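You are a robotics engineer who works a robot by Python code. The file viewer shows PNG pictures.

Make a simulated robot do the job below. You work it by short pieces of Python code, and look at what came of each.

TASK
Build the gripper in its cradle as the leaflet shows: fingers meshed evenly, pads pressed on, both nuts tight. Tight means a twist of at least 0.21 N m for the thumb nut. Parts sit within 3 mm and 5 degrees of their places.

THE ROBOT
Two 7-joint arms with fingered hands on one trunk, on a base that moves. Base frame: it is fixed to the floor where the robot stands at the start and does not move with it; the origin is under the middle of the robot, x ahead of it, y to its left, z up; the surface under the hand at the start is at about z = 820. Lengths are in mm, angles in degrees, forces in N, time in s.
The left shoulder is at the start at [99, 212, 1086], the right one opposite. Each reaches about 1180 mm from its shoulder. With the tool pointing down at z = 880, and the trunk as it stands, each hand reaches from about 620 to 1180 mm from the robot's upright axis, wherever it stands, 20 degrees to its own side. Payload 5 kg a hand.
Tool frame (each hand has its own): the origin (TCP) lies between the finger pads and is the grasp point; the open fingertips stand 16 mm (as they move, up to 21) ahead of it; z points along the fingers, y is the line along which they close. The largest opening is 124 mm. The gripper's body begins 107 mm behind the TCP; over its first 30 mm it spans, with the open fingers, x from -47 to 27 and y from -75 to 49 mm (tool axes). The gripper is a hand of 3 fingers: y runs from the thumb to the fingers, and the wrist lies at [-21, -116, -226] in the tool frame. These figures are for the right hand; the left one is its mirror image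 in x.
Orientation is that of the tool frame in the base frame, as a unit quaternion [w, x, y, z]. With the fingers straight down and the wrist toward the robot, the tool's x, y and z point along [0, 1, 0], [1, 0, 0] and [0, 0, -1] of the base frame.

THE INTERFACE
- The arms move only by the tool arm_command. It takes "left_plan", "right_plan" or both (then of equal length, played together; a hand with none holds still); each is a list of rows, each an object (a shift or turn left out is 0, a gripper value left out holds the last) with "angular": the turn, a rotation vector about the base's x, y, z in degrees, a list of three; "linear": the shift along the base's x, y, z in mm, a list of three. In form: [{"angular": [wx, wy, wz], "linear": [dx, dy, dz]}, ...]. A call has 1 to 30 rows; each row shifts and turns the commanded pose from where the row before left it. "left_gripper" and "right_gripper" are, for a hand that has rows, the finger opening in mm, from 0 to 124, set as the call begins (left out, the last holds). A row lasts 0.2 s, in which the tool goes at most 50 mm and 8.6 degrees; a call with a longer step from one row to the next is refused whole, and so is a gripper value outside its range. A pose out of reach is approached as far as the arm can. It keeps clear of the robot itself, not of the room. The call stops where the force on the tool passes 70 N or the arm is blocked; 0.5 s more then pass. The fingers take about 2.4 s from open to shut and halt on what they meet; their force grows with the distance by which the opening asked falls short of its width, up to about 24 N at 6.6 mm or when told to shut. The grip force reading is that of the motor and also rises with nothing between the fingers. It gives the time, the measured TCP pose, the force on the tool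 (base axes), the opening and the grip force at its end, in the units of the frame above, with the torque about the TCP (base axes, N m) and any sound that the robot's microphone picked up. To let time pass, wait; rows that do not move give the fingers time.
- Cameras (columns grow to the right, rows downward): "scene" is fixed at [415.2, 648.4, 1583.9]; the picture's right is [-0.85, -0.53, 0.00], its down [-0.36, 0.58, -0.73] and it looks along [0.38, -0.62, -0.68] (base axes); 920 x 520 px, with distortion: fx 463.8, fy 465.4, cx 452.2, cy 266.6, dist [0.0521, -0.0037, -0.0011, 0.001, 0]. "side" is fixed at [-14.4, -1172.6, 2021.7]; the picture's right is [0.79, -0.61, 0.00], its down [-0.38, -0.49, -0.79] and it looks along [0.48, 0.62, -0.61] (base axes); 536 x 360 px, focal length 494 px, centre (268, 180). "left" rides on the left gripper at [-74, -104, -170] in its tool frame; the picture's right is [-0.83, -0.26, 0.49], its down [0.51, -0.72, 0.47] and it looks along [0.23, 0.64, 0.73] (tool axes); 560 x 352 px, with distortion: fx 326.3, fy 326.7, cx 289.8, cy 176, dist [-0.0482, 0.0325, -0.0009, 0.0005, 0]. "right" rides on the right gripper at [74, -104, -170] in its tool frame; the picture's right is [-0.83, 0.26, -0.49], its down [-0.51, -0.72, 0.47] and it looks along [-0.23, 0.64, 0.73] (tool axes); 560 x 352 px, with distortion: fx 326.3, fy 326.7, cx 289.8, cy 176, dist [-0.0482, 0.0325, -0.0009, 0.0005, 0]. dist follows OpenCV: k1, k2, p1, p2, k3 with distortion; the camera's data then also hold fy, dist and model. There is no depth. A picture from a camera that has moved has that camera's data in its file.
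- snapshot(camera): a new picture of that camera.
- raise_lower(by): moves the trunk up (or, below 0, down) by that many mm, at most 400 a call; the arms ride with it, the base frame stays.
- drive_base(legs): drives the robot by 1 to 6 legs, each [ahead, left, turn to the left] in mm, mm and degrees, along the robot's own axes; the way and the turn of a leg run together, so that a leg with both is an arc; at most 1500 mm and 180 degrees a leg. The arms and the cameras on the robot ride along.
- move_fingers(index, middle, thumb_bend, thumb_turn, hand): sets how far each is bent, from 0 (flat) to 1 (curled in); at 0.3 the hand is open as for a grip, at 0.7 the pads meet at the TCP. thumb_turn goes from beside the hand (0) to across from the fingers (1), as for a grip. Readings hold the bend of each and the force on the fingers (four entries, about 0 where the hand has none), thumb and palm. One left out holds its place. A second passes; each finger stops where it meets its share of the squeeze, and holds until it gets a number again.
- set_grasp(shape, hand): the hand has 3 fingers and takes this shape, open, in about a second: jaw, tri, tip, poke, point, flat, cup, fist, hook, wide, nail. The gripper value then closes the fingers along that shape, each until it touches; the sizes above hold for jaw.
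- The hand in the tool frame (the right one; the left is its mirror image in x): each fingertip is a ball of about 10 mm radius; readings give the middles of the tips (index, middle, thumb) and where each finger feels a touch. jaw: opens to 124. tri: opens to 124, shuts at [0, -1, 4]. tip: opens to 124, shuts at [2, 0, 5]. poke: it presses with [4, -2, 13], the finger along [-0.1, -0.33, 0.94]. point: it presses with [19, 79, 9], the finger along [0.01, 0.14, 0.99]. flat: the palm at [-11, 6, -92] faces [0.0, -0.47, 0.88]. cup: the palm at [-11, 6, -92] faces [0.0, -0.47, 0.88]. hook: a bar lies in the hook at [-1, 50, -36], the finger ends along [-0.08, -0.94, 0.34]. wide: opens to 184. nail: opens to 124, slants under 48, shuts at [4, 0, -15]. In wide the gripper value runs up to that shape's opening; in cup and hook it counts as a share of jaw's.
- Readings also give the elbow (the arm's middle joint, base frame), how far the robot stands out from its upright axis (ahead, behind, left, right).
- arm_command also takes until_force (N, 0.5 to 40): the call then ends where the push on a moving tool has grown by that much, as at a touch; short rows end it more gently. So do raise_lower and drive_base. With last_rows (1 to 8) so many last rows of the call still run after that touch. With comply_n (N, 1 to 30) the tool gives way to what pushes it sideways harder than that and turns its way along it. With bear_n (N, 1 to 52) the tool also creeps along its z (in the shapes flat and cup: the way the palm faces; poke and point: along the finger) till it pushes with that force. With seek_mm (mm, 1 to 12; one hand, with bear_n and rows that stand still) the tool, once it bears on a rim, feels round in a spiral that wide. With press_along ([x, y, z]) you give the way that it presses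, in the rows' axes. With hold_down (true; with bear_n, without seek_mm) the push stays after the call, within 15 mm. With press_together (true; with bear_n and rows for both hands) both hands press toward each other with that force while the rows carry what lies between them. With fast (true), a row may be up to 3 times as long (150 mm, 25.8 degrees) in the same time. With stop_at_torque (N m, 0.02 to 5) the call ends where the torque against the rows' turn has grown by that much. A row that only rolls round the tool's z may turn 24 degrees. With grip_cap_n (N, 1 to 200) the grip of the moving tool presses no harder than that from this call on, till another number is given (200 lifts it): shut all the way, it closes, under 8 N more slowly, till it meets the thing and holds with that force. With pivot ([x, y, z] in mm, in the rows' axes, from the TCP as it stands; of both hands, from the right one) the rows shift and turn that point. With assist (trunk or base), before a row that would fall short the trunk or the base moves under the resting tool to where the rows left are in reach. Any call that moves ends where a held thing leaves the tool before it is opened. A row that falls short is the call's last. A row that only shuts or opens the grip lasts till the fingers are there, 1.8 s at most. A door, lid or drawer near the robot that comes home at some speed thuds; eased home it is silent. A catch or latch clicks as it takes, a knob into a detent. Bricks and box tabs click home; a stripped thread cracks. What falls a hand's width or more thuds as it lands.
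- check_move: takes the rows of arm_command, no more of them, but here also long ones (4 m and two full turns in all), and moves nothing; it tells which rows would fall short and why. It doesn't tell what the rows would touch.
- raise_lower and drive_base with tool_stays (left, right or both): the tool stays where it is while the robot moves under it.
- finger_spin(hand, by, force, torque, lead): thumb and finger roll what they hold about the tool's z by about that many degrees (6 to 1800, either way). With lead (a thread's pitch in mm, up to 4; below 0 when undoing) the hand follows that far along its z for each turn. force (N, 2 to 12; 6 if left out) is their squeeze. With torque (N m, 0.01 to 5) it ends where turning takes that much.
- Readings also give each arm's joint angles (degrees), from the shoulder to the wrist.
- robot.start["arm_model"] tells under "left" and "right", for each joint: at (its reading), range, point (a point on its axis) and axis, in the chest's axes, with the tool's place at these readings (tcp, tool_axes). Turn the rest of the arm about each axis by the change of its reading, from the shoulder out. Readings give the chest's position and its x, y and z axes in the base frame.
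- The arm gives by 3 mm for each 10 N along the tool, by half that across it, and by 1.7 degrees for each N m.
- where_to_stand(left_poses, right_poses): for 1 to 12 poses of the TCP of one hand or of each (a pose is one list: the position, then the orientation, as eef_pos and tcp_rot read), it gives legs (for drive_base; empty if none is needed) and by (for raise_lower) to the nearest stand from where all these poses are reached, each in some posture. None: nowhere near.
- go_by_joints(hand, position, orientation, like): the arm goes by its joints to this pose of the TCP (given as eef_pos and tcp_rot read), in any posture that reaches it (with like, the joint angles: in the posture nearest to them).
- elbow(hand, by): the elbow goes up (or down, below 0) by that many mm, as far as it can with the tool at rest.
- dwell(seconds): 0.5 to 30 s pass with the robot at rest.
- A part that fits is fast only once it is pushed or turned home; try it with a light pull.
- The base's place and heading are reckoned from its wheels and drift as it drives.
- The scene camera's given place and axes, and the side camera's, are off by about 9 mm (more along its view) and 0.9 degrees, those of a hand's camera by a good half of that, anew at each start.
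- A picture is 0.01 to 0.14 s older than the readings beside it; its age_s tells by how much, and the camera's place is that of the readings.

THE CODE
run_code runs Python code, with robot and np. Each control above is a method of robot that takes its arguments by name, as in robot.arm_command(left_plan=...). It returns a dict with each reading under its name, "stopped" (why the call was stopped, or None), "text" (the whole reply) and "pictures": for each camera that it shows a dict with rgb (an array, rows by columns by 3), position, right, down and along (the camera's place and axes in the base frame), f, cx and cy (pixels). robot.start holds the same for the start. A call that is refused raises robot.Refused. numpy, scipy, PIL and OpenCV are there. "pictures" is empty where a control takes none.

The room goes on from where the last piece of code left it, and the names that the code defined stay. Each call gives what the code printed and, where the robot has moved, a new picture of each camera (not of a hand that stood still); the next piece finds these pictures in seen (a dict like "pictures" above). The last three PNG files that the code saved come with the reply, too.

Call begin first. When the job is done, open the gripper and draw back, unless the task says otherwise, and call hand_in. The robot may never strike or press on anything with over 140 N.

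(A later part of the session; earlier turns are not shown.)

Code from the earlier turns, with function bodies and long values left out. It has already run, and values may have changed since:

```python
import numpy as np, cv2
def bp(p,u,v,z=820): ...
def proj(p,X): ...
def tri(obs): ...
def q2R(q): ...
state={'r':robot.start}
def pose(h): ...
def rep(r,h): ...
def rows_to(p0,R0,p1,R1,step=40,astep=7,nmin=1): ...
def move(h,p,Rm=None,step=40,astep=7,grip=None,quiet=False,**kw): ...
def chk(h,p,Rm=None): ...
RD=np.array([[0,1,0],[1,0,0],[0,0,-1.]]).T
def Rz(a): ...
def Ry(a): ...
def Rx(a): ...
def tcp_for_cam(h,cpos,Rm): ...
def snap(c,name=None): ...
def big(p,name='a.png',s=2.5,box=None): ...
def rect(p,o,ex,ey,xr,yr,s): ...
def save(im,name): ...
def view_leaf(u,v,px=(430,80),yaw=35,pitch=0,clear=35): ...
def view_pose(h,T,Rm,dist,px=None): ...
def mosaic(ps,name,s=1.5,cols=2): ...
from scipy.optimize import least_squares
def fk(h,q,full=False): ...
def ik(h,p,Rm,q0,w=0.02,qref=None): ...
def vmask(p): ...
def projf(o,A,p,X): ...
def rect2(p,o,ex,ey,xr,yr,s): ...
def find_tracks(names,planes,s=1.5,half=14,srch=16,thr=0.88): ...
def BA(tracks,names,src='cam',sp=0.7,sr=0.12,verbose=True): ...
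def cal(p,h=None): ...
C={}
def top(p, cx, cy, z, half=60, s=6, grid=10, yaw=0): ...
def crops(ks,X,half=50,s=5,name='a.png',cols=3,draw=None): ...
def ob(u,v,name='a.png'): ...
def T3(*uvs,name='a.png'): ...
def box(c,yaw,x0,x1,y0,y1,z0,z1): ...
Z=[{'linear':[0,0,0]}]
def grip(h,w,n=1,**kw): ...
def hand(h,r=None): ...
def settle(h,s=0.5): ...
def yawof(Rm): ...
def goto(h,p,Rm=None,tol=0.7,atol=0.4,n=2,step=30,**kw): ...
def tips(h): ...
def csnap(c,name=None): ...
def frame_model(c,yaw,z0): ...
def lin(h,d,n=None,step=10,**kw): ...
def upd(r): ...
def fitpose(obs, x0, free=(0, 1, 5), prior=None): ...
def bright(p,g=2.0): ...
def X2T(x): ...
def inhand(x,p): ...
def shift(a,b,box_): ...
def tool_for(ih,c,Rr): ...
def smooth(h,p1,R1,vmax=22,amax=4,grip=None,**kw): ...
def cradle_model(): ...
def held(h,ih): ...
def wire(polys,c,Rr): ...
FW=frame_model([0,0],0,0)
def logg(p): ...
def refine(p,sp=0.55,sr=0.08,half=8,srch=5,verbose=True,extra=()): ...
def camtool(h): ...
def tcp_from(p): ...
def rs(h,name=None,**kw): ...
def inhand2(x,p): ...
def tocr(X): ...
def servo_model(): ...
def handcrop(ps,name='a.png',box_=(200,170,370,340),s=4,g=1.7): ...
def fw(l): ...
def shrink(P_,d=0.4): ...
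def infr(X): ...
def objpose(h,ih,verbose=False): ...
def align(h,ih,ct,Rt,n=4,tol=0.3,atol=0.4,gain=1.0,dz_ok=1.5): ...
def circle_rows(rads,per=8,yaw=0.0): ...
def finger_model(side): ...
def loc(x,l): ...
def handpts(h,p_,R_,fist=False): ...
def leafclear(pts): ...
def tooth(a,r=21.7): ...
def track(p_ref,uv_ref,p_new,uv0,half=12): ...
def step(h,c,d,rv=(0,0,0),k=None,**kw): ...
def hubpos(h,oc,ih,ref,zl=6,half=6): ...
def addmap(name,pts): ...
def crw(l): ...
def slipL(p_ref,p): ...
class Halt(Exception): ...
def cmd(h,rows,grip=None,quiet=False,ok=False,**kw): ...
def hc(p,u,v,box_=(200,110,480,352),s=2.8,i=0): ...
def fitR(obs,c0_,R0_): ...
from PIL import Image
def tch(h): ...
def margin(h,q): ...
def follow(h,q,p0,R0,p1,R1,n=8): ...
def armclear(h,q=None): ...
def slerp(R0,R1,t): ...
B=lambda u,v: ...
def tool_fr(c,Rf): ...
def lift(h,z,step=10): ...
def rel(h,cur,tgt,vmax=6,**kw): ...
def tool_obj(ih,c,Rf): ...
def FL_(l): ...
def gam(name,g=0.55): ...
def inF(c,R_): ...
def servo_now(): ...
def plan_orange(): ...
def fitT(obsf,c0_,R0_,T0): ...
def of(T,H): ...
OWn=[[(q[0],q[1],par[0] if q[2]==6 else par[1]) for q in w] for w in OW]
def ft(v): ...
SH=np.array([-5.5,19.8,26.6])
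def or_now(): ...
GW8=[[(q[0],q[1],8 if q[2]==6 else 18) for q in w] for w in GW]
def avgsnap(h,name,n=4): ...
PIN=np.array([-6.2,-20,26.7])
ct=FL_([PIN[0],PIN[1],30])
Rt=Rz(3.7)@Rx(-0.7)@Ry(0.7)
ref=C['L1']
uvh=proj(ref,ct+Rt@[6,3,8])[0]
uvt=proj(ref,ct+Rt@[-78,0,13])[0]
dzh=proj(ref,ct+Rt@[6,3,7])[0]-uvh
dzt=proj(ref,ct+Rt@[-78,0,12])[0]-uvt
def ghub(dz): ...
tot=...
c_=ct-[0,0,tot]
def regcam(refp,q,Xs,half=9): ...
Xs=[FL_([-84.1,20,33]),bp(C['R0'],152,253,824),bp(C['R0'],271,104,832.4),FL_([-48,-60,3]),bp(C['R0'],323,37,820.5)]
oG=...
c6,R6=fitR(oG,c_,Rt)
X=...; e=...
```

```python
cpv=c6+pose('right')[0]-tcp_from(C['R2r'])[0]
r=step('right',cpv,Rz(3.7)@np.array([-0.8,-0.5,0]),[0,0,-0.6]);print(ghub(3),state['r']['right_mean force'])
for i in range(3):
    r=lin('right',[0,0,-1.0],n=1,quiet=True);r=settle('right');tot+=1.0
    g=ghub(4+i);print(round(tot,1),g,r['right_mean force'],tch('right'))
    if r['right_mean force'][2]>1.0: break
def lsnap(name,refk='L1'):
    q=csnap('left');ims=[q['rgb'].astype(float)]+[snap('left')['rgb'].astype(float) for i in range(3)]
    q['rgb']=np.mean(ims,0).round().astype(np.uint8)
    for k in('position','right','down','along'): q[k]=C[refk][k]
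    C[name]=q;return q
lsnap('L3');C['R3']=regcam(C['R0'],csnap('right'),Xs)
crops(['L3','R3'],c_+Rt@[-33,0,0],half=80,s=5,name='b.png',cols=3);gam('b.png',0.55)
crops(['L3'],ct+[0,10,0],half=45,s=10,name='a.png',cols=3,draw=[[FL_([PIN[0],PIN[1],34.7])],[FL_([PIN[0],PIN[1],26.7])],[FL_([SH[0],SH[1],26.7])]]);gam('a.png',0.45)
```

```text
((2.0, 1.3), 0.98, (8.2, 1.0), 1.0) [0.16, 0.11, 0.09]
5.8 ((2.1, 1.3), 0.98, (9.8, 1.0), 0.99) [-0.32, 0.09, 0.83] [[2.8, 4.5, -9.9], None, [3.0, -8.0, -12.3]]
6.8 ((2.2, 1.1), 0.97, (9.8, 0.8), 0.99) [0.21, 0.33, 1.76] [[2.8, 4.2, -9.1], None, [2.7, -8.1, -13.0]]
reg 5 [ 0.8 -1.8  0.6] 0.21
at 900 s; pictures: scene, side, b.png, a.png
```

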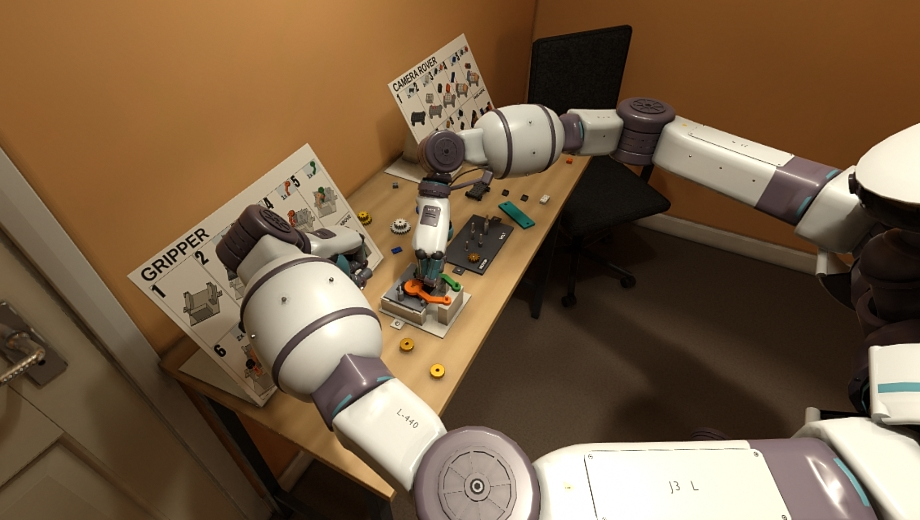

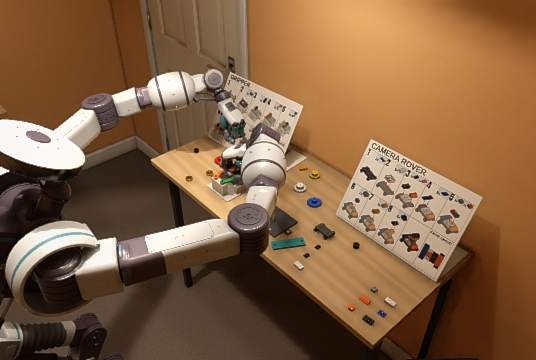

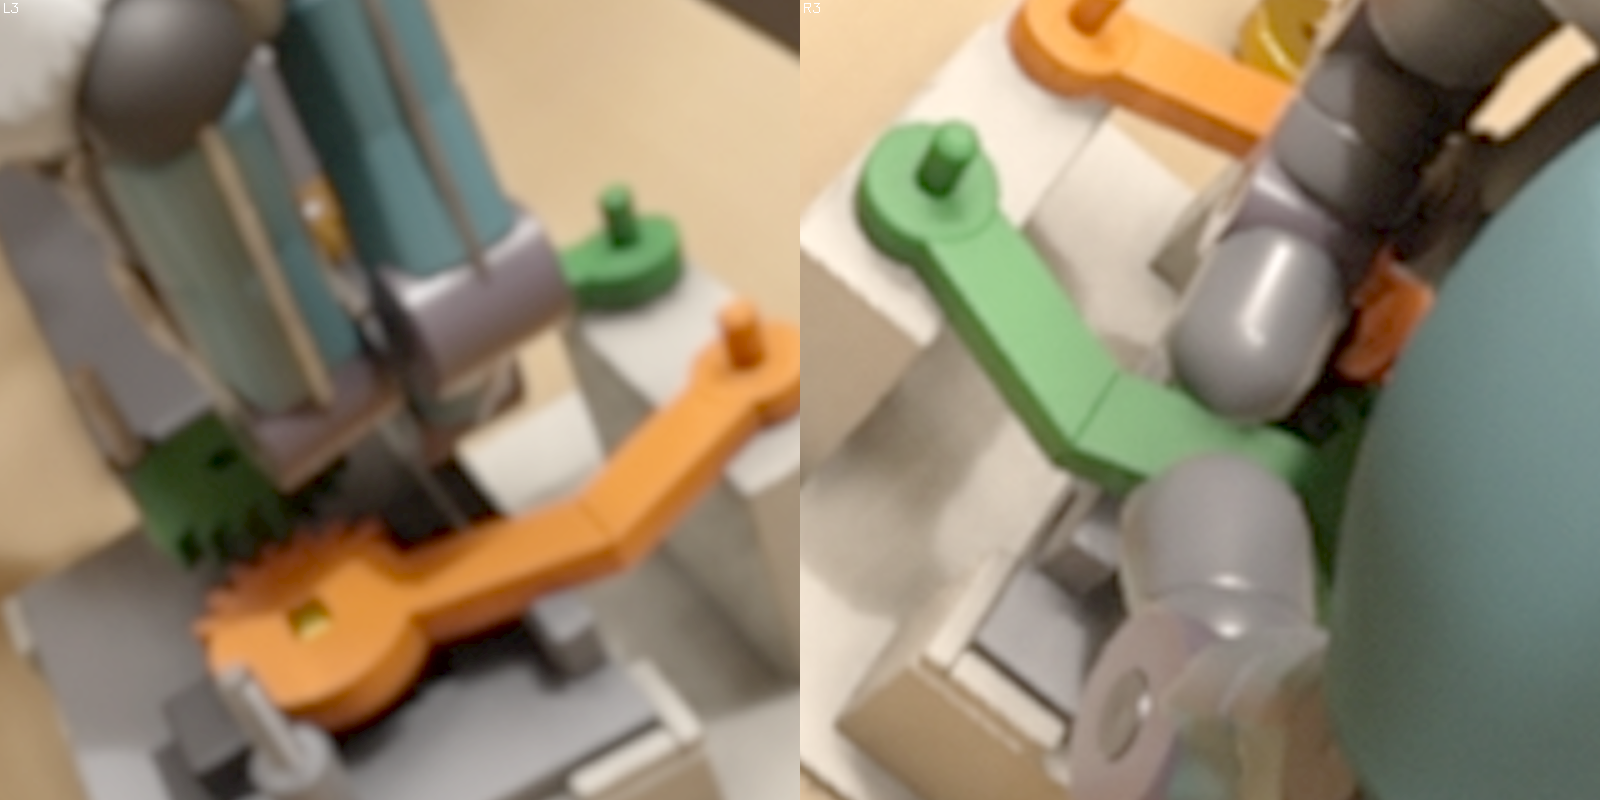

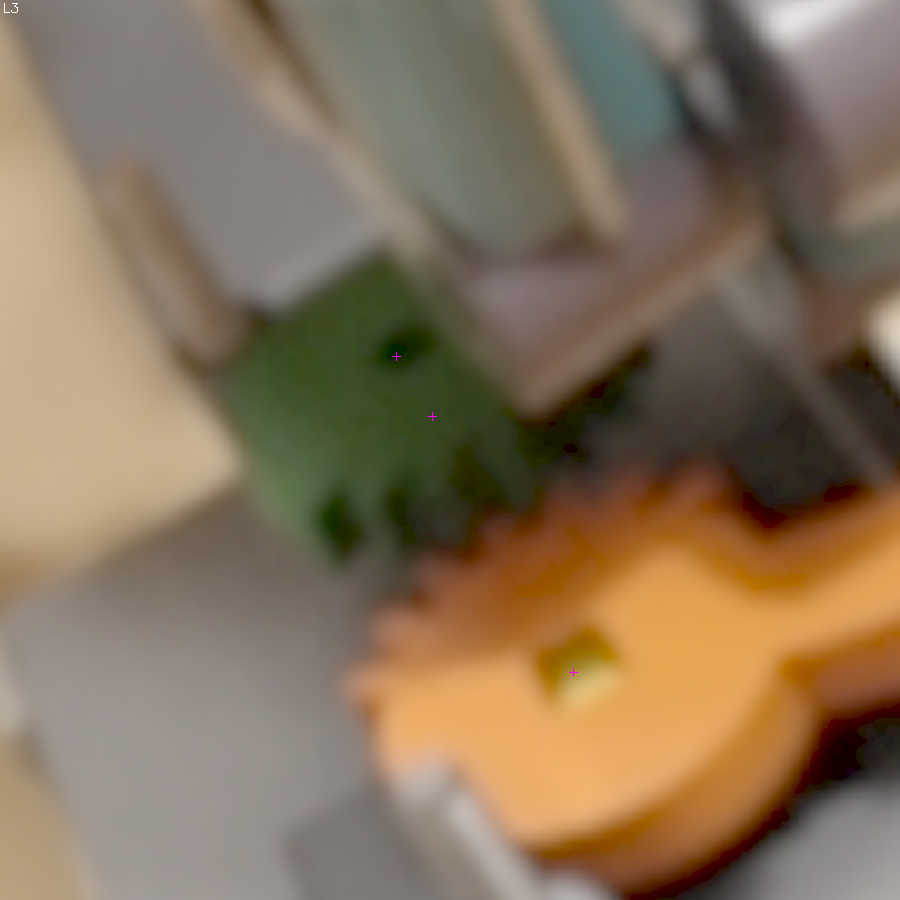

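```python
z0=pose('right')[0][2]
pv_=(c6-tcp_from(C['R2r'])[0])
r=cmd('right',[{'linear':[0.3,0.3,0]}]+circle_rows([0.7,1.1],yaw=1.0)+Z*2,bear_n=2,pivot=pv_.tolist(),ok=True)
r=settle('right');print(pose('right')[0][2]-z0,ghub(3),r['right_mean force'],tch('right'))
lsnap('L3');C['R3']=regcam(C['R0'],csnap('right'),Xs)
crops(['L3','R3'],c_+Rt@[-33,0,0],half=80,s=5,name='b.png',cols=3);gam('b.png',0.55)
crops(['L3'],ct+[0,10,0],half=45,s=10,name='a.png',cols=3,draw=[[FL_([PIN[0],PIN[1],34.7])],[FL_([PIN[0],PIN[1],26.7])],[FL_([SH[0],SH[1],26.7])]]);gam('a.png',0.45)
```

```text
t 904.4 stop None pos [801.3  80.3 872.1] F [0.2 0.3 0.9] T [-0.01, -0.01, -0.01] w 6.3 gf 5.0 
-4.300000000000068 ((7.1, -3.3), 0.72, (3.0, 0.0), 0) [0.23, 0.32, 1.28] [[2.6, 3.6, -8.0], None, [3.0, -8.5, -11.0]]
reg 5 [ 1.5 -1.1 -0.1] 0.2
at 905 s; pictures: scene, right, side, b.png, a.png
```

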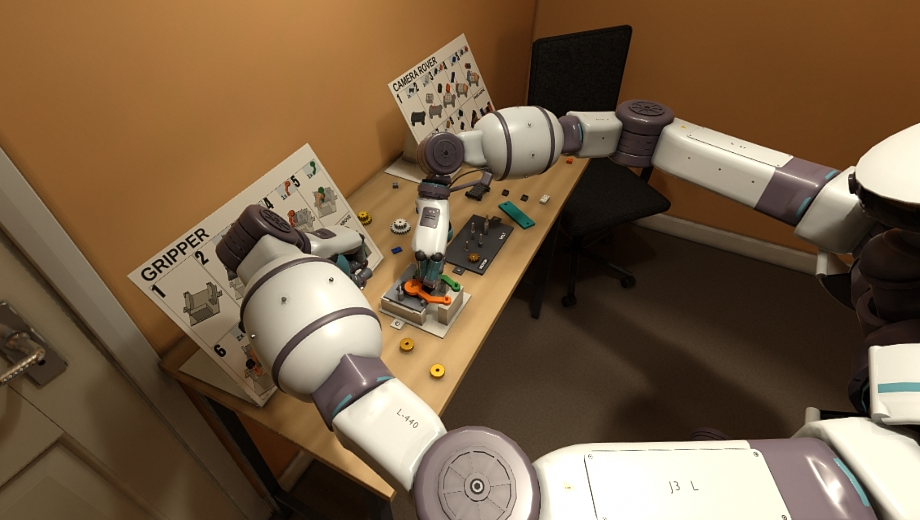

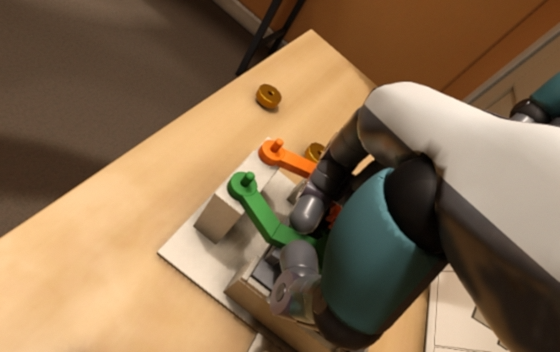

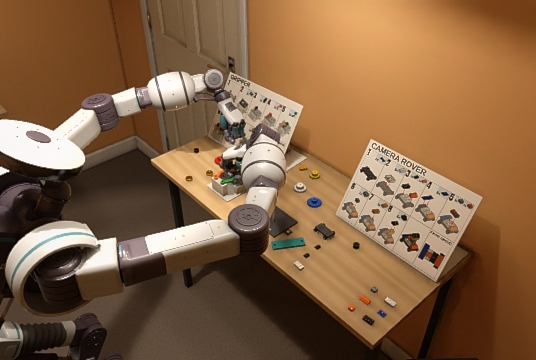

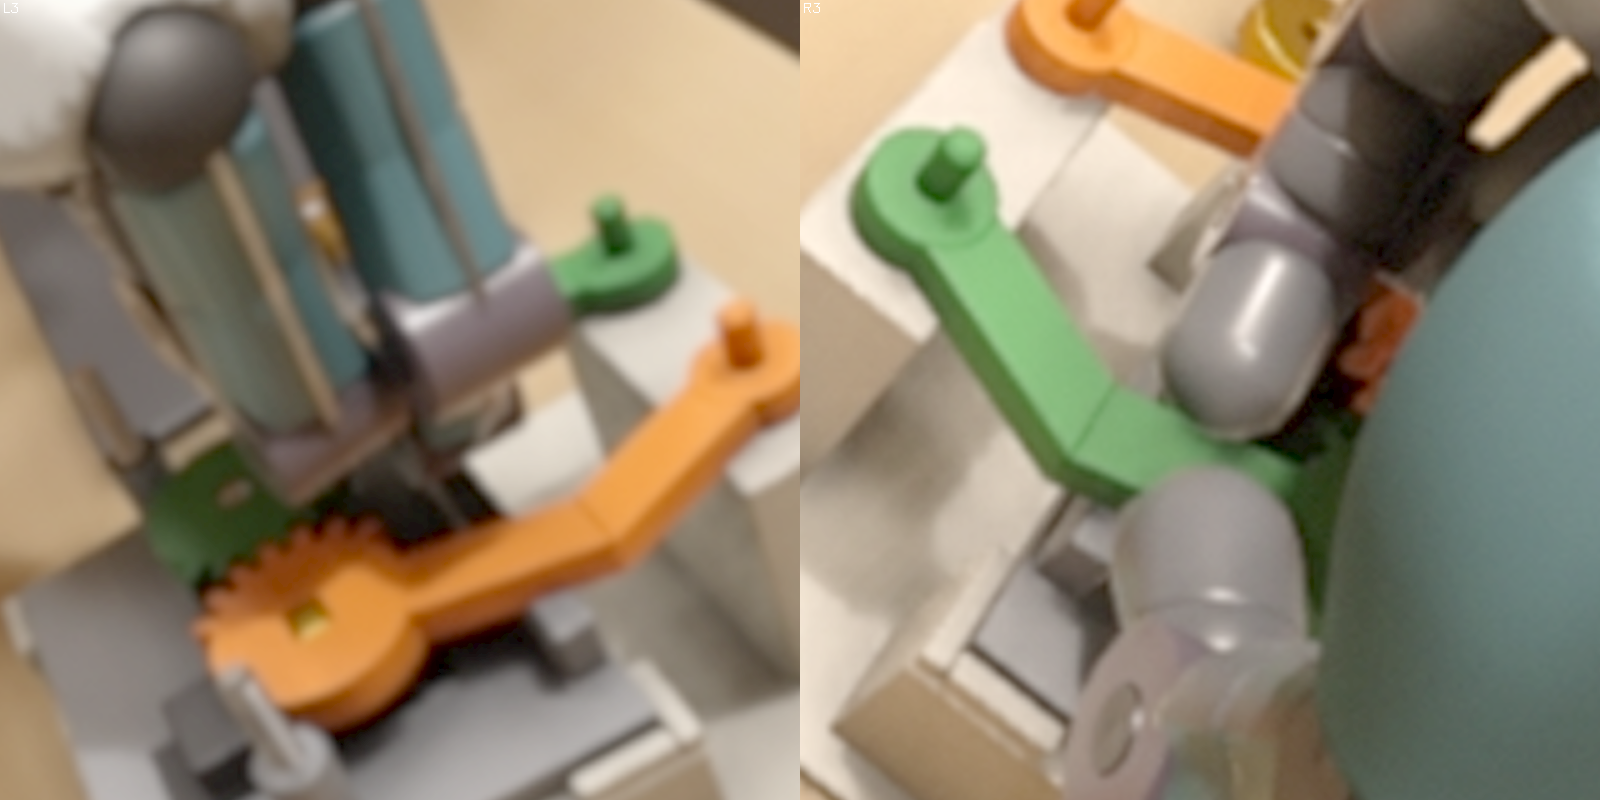

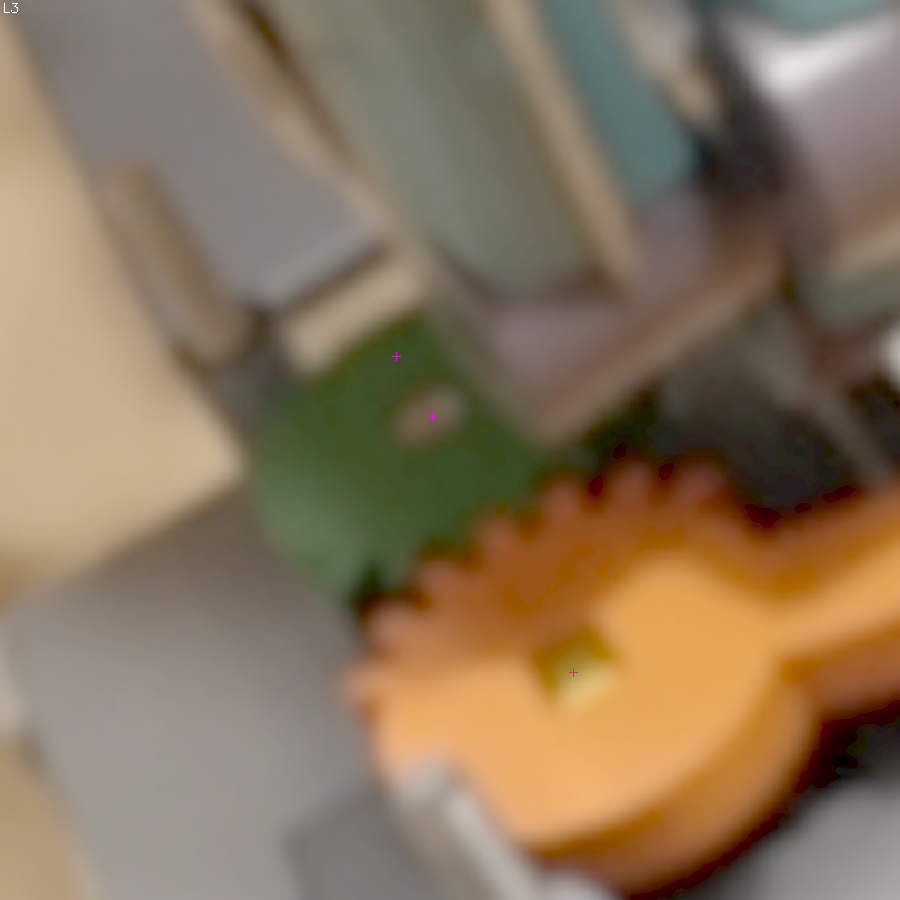

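```python
r=lin('right',[0,0,0.8],n=1,quiet=True);r=settle('right');print(r['right_mean force'])
r=grip('right',19,n=3,ok=True);hand('right');print(r['right_force'])
r=lin('right',[0,0,8],n=4,quiet=True,ok=True);hand('right')
lift('right',905,step=5);lift('right',970,step=10);print(pose('right')[0])
r=upd(robot.set_grasp(shape='fist',hand='right'))
smooth('right',[880,40,965],Rz(70)@Ry(8)@RD,vmax=12,amax=3,quiet=True);settle('right')
a=rs('left','L1');b=rs('right','R1')
dr=wire(OWn,FL_([-5.8,20,19]),Rz(3.7))+wire(GW8,FL_([-5.8,-20,19]),Rz(3.7))
crops(['L1','R1'],FL_([-35,0,25]),half=90,s=4,name='b.png',cols=3,draw=dr+wire(FW,FL_([0,0,0]),Rz(3.7)))
Image.fromarray(top(b,*FL_([-30,0,0])[:2],883.5,half=(75,65),s=7,grid=0,yaw=3.7)).save('a.png')
```

```text
[0.11, 0.39, 0.45]
nail w 19.1 gf 0.0 tips [[5.1, 18.9, -13.5], [-11.7, -4.2, -56.9], [2.7, -20.0, -16.4]] ff [0.0, 0.1, 0.0, 0.0, 0.0, 0.0] bend [0.72, 0.93, 0.5, 1.0] {}
[-0.1, 0.1, -0.5]
nail w 19.1 gf 0.0 tips [[5.1, 18.9, -13.5], [-11.7, -4.2, -56.9], [2.7, -20.0, -16.4]] ff [0.1, 0.1, 0.0, 0.0, 0.1, 0.0] bend [0.72, 0.93, 0.5, 1.0] {}
[799.9  81.8 970.8]
refine left 11 pts med 0.69 [ 0.76 -0.4  -0.01 -0.06 -0.05  0.1 ]
refine right 49 pts med 0.42 [ 1.05 -0.98 -0.28 -0.06 -0.02 -0.01]
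at 918 s; pictures: scene, right, side, b.png, a.png
```

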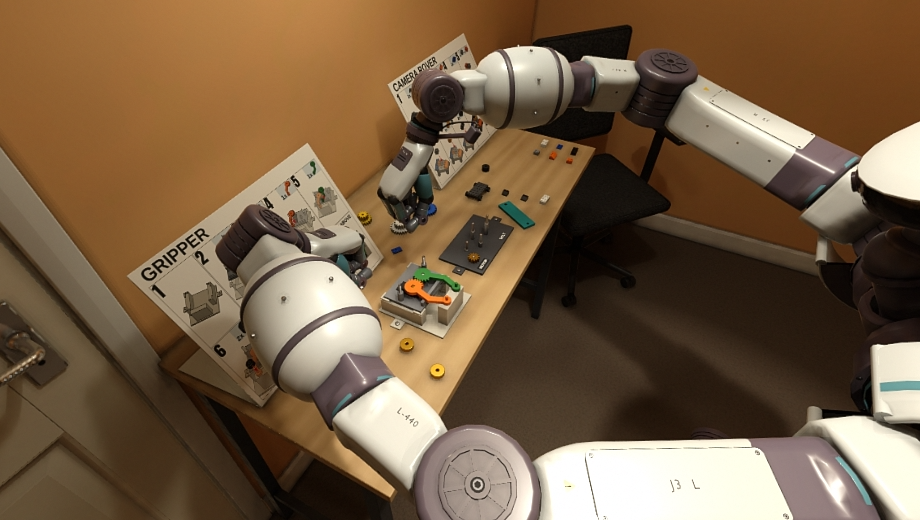

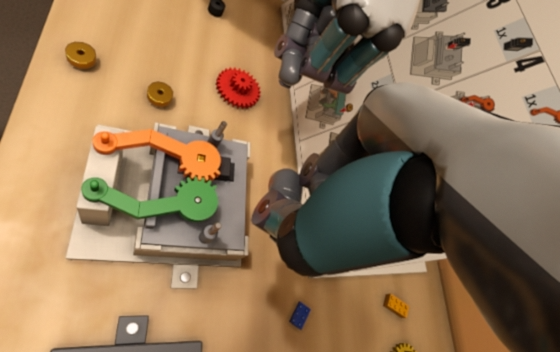

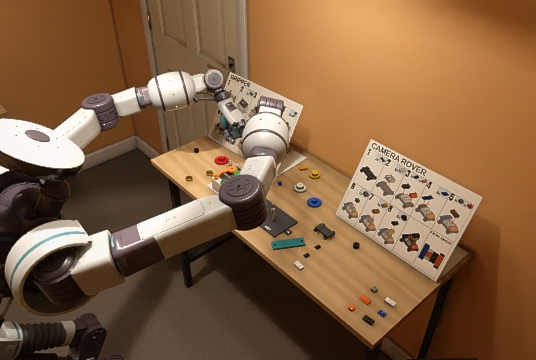

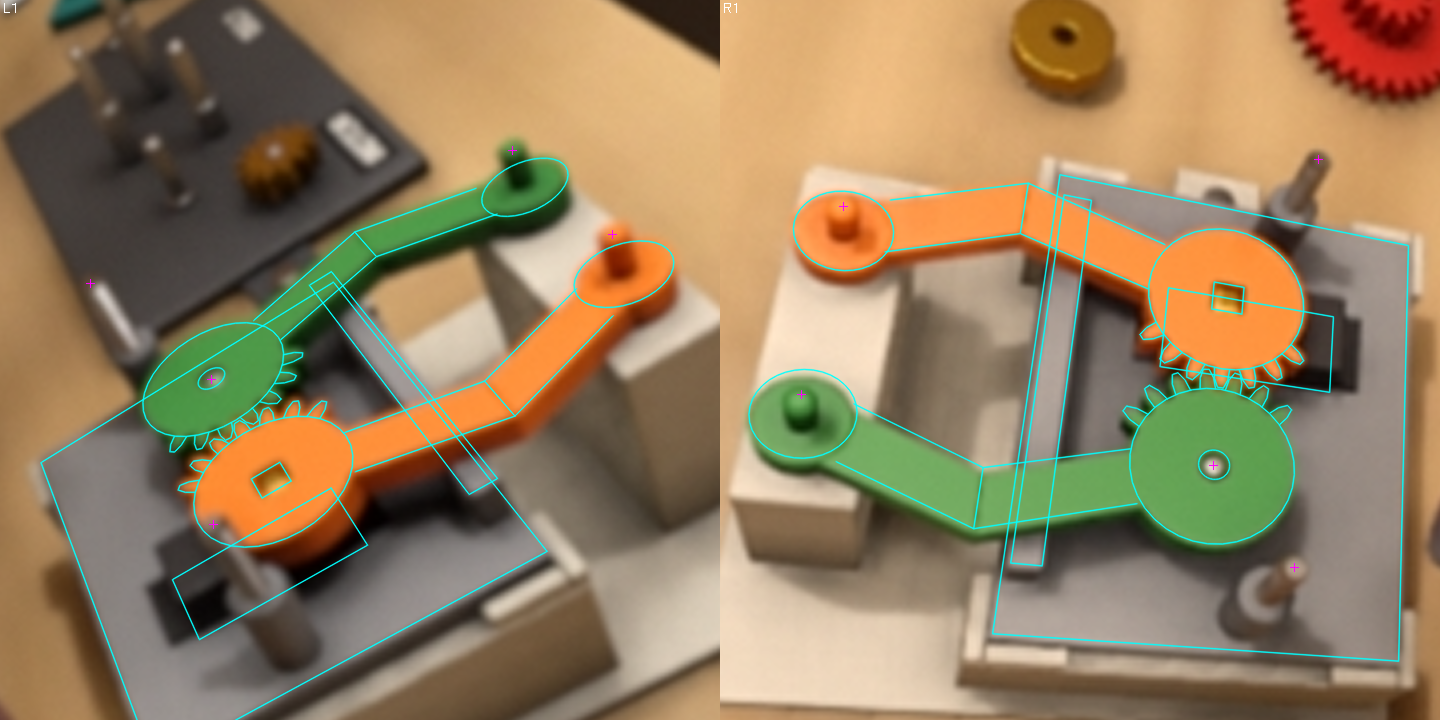

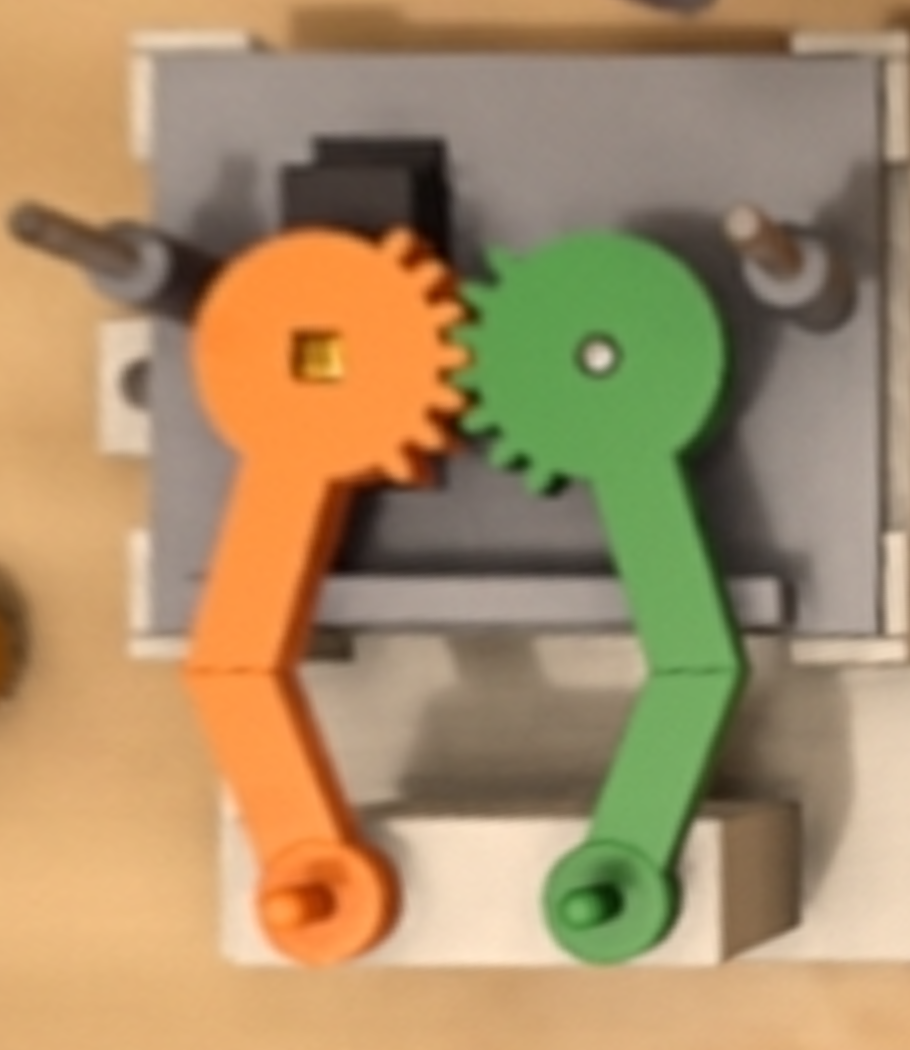

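```python
crops(['L1','R1'],FL_([-84,0,32]),half=40,s=10,name='a.png',cols=2)
smooth('left',[850,330,975],Rz(-50)@RD,vmax=12,amax=4,quiet=True)
smooth('left',[810,410,930],Rz(-30)@RD,vmax=12,amax=4,quiet=True)
r=upd(robot.set_grasp(shape='tip',hand='left'));r=grip('left',34,n=2,grip_cap_n=4)
a=rs('left','L0')
P1=np.array([820.8,391.9,833.6])
smooth('left',[821,392,878],Rz(-30)@RD,vmax=8,amax=3,quiet=True);settle('left');print(state['r']['left_joint angles'])
a=rs('left','L2');b=rs('right','R0')
crops(['L0','L2','R0'],P1,half=25,s=10,name='b.png',cols=3);gam('b.png',0.5)
```

```text
refine left 57 pts med 0.2 [ 0.35 -0.47  0.45 -0.06 -0.1  -0.03]
[131.3, 66.4, -94.9, 93.4, 94.6, -52.9, -4.4]
refine left 45 pts med 0.23 [ 0.7  -1.27  0.23 -0.14 -0.08 -0.08]
refine right 98 pts med 0.21 [ 0.89 -0.77 -0.46 -0.03 -0.03 -0.07]
at 932 s; pictures: scene, left, side, a.png, b.png
```

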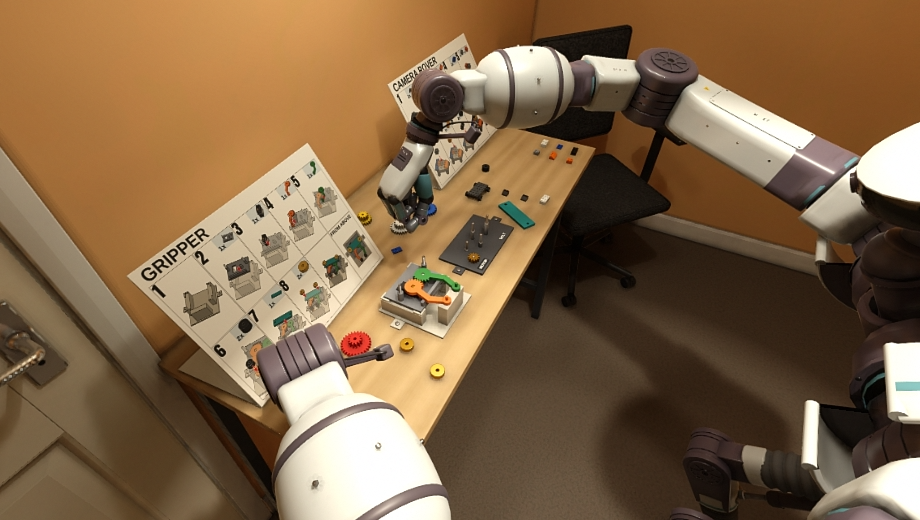

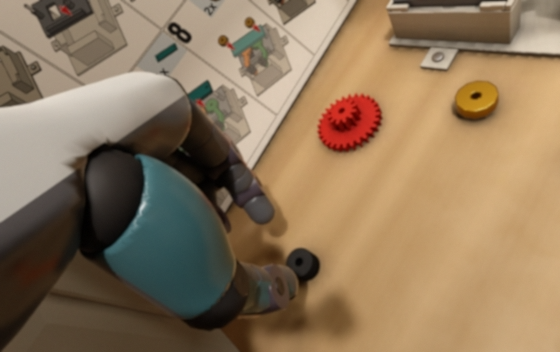

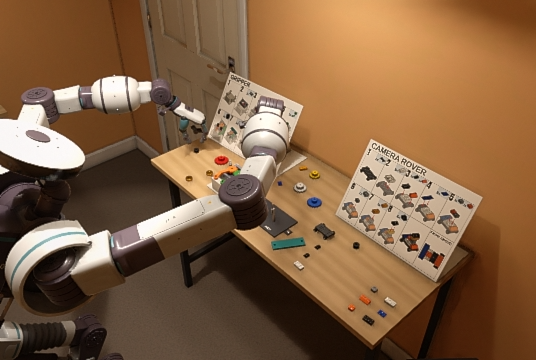

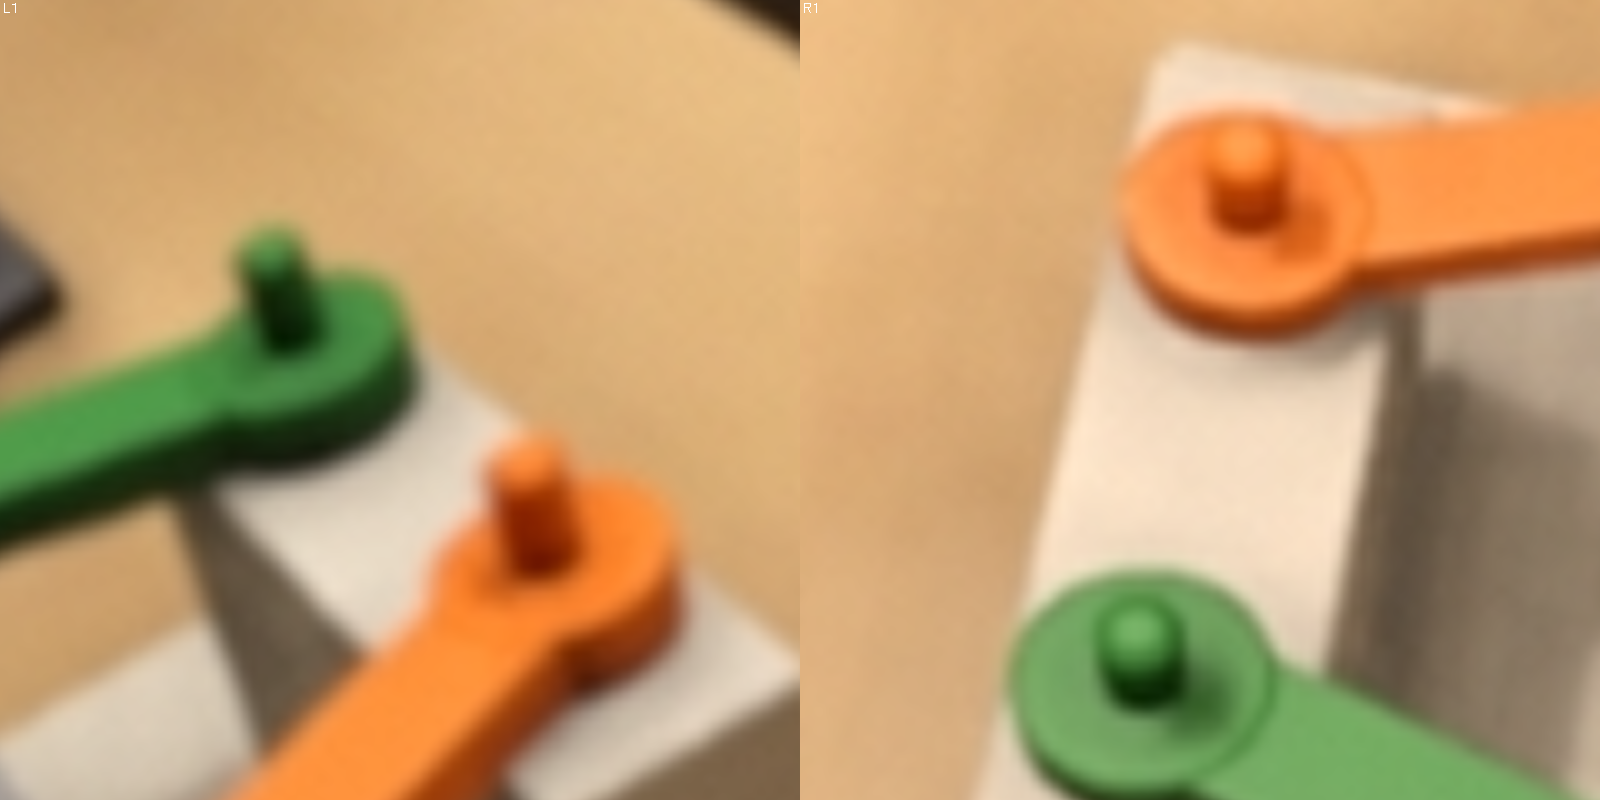

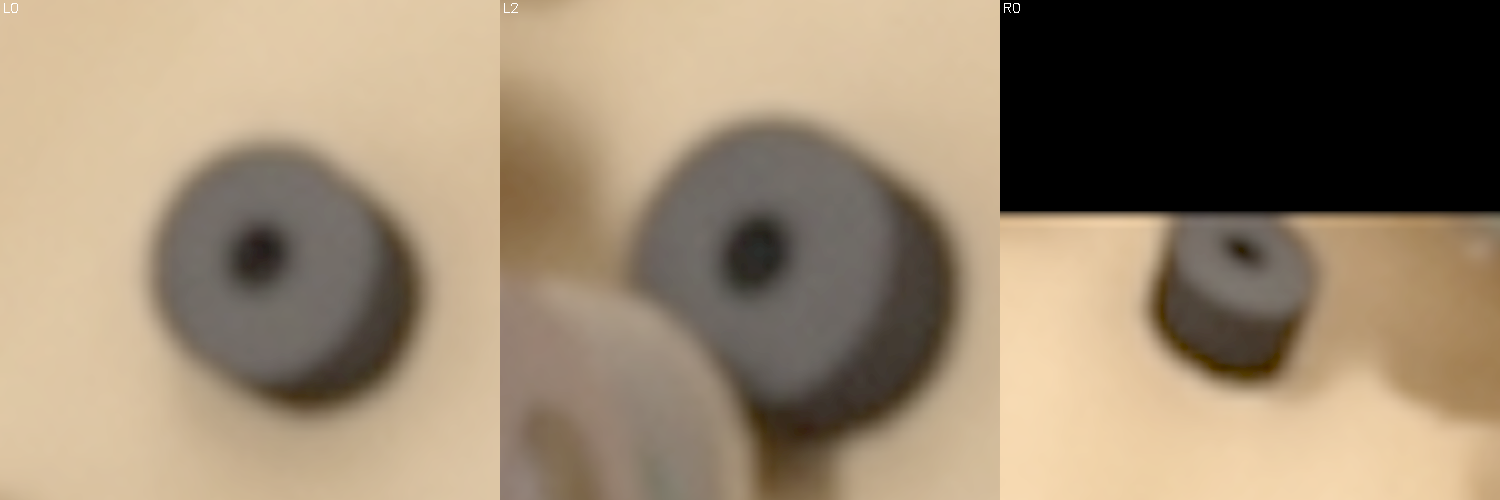

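```python
P1,e=tri([B(259,257),B(756,253),B(1241,247)]);print(P1,e)
PEGg=tri([ob(272,258),ob(1137,637)])[0];PEGo=tri([ob(527,467),ob(1247,152)])[0];print(infr(PEGg),infr(PEGo))
def pinch_pick(h,P,yaw,a,cap=7,z0=840):
    s_=1 if h=='right' else -1
    Rn=Rz(yaw)@Ry(-0.5)@RD
    pn=np.array([P[0],P[1],z0])-Rn@np.array([s_*0.9,-0.5,0])
    pL,RLn=tcp_from(a);rel(h,(pL,RLn),(pn,Rn),vmax=5,until_force=1.5)
    a=rs(h);pL,RLn=tcp_from(a);print('off',pL-pn)
    for i in range(6):
        d=pn-pL if i==0 else np.zeros(3)
        r=lin(h,[d[0],d[1],-1.2],n=1,quiet=True);r=settle(h);print(pose(h)[0],r[h+'_mean force'],tch(h))
        if r[h+'_mean force'][2]>0.7 or tch(h): break
    r=grip(h,0,n=5,grip_cap_n=4);r=settle(h);hand(h);print(r[h+'_mean force'])
    r=grip(h,0,n=3,grip_cap_n=cap);hand(h)
pinch_pick('left',P1,-30,a)
r=lin('left',[0,0,10],n=4,quiet=True);r=settle('left',1);hand('left')
a=rs('left','L2');pL,RLn=tcp_from(a)
crops(['L2'],pL,half=40,s=10,name='b.png',cols=3);gam('b.png',0.5)
```

```text
[819.9 391.9 834.1] [0.2, 0.1, 0.1]
[-84.1 -21.2  35.7] [-84.1  19.9  36.3]
refine left 15 pts med 0.97 [-0.28 -0.23 -0.17 -0.02  0.   -0.04]
off [-0.1  0.1  0.3]
[818.7 391.4 840.4] [-0.47, -0.11, 0.64] None
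[819.4 391.4 838.2] [-0.16, -0.14, -0.31] None
[819.7 392.7 837. ] [-0.09, -0.24, 0.29] None
[819.7 392.6 836.9] [0.26, -0.09, 1.42] [[-4.7, 29.4, 17.2], None, [-5.1, -32.1, 15.6]]
tip w 14.7 gf 3.8 tips [[-2.5, 19.1, 6.4], [13.2, -4.0, -65.7], [0.6, -19.1, 4.2]] ff [6.3, 0.0, 0.0, 0.0, 5.0, 0.1] bend [0.63, 0.98, 0.65, 1.0] {'left_touch': [[-1.0, 14.9, 10.2], None, [1.1, -11.8, 5.2]]}
[0.28, -0.15, 3.47]
tip w 13.8 gf 7.0 tips [[-2.6, 17.9, 6.6], [13.0, -2.8, -69.2], [0.6, -19.1, 4.2]] ff [9.0, 0.1, 0.1, 0.0, 6.6, 0.0] bend [0.63, 1.0, 0.66, 1.0] {'left_touch': [[-0.3, 13.7, 9.1], None, [0.7, -9.7, 3.9]]}
tip w 16.1 gf 3.1 tips [[-1.7, 18.8, 4.9], [13.0, -5.5, -65.6], [0.6, -19.1, 4.2]] ff [3.1, 0.0, 0.0, 0.1, 3.5, 0.0] bend [0.63, 0.98, 0.65, 1.0] {'left_touch': [[0.8, 11.8, 5.3], None, [0.7, -10.2, 4.3]]}
refine left 16 pts med 0.88 [ 0.03  0.05 -0.19  0.01 -0.   -0.01]
at 943 s; pictures: scene, left, side, b.png
```

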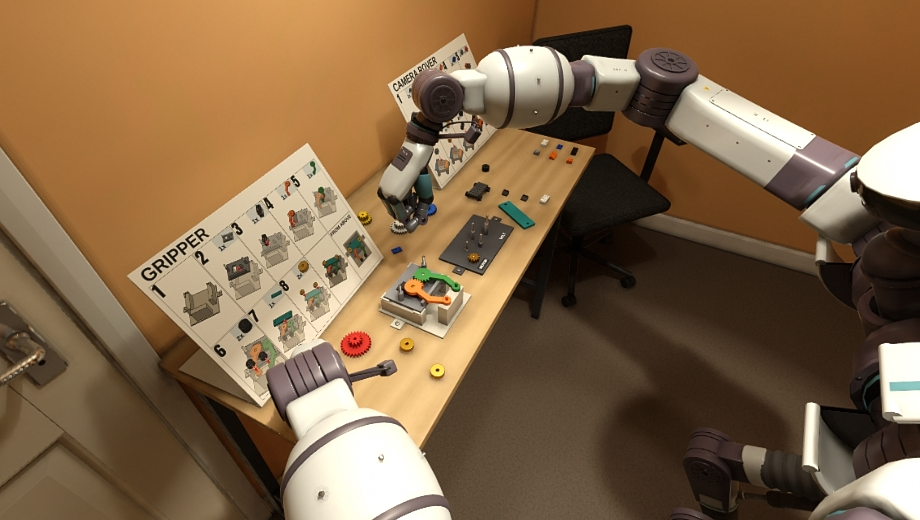

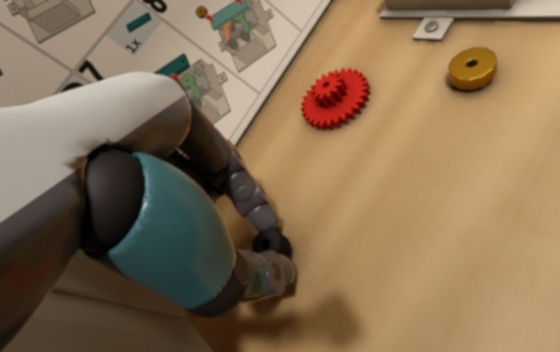

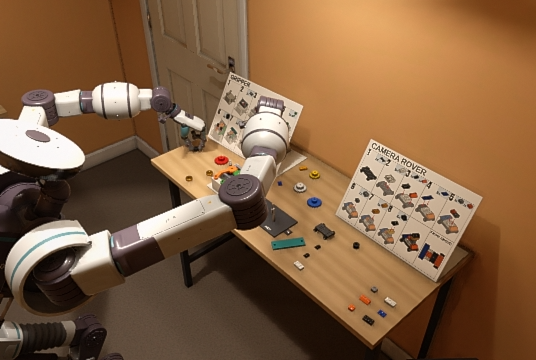

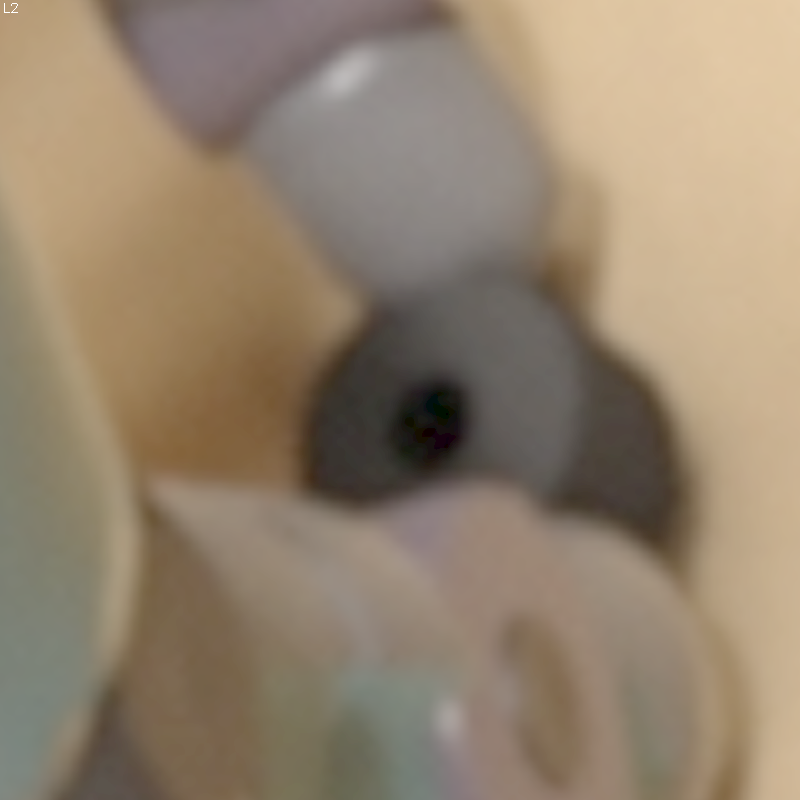

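```python
r=grip('left',0,n=3,grip_cap_n=6);hand('left')
lift('left',930,step=10);print(tch('left'))
IP=np.array([0.3,0.6,3.0])
Rn=Rz(-30)@RD
def pad_tcp(top,Rn): return np.array(top)-Rn@IP
topO=np.array([PEGo[0],PEGo[1],FL_([0,0,27+13.5])[2]])
smooth('left',pad_tcp(topO+[0,0,45],Rn),Rn,vmax=14,quiet=True);print(tch('left'))
smooth('left',pad_tcp(topO+[0,0,20],Rn),Rn,vmax=6,quiet=True,until_force=1.5);settle('left');print(tch('left'))
a=rs('left','L2');b=rs('right','R0');pL,RLn=tcp_from(a);tp=pL+RLn@IP
def cyl(top,R_=np.eye(3),r=10.5,h=13.5,rh=3):
    an=np.linspace(0,2*np.pi,33)
    return [[top+R_@np.array([rr*np.cos(t),rr*np.sin(t),z]) for t in an] for rr,z in((r,0),(r,-h),(rh,0))]
crops(['L2','R0'],tp-[0,0,10],half=40,s=10,name='b.png',cols=3,draw=cyl(tp)+[[PEGo],[PEGg]]);gam('b.png',0.55)
```

```text
tip w 16.1 gf 2.9 tips [[-1.7, 18.8, 4.9], [13.0, -5.5, -65.6], [0.6, -19.1, 4.2]] ff [3.1, 0.0, 0.1, 0.0, 3.4, 0.1] bend [0.63, 0.98, 0.65, 1.0] {'left_touch': [[1.1, 11.2, 4.8], None, [0.8, -9.8, 4.3]]}
[[0.6, 11.9, 4.4], None, [1.3, -10.3, 4.0]]
[[0.5, 10.6, 4.7], None, [1.0, -10.7, 4.0]]
[[0.8, 10.7, 4.6], None, [1.3, -10.1, 4.0]]
refine left 55 pts med 0.33 [ 0.59 -0.02 -0.55 -0.07 -0.04 -0.03]
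refine right 100 pts med 0.19 [ 0.84 -0.73 -0.58 -0.01 -0.04 -0.08]
at 954 s; pictures: scene, left, side, b.png
```

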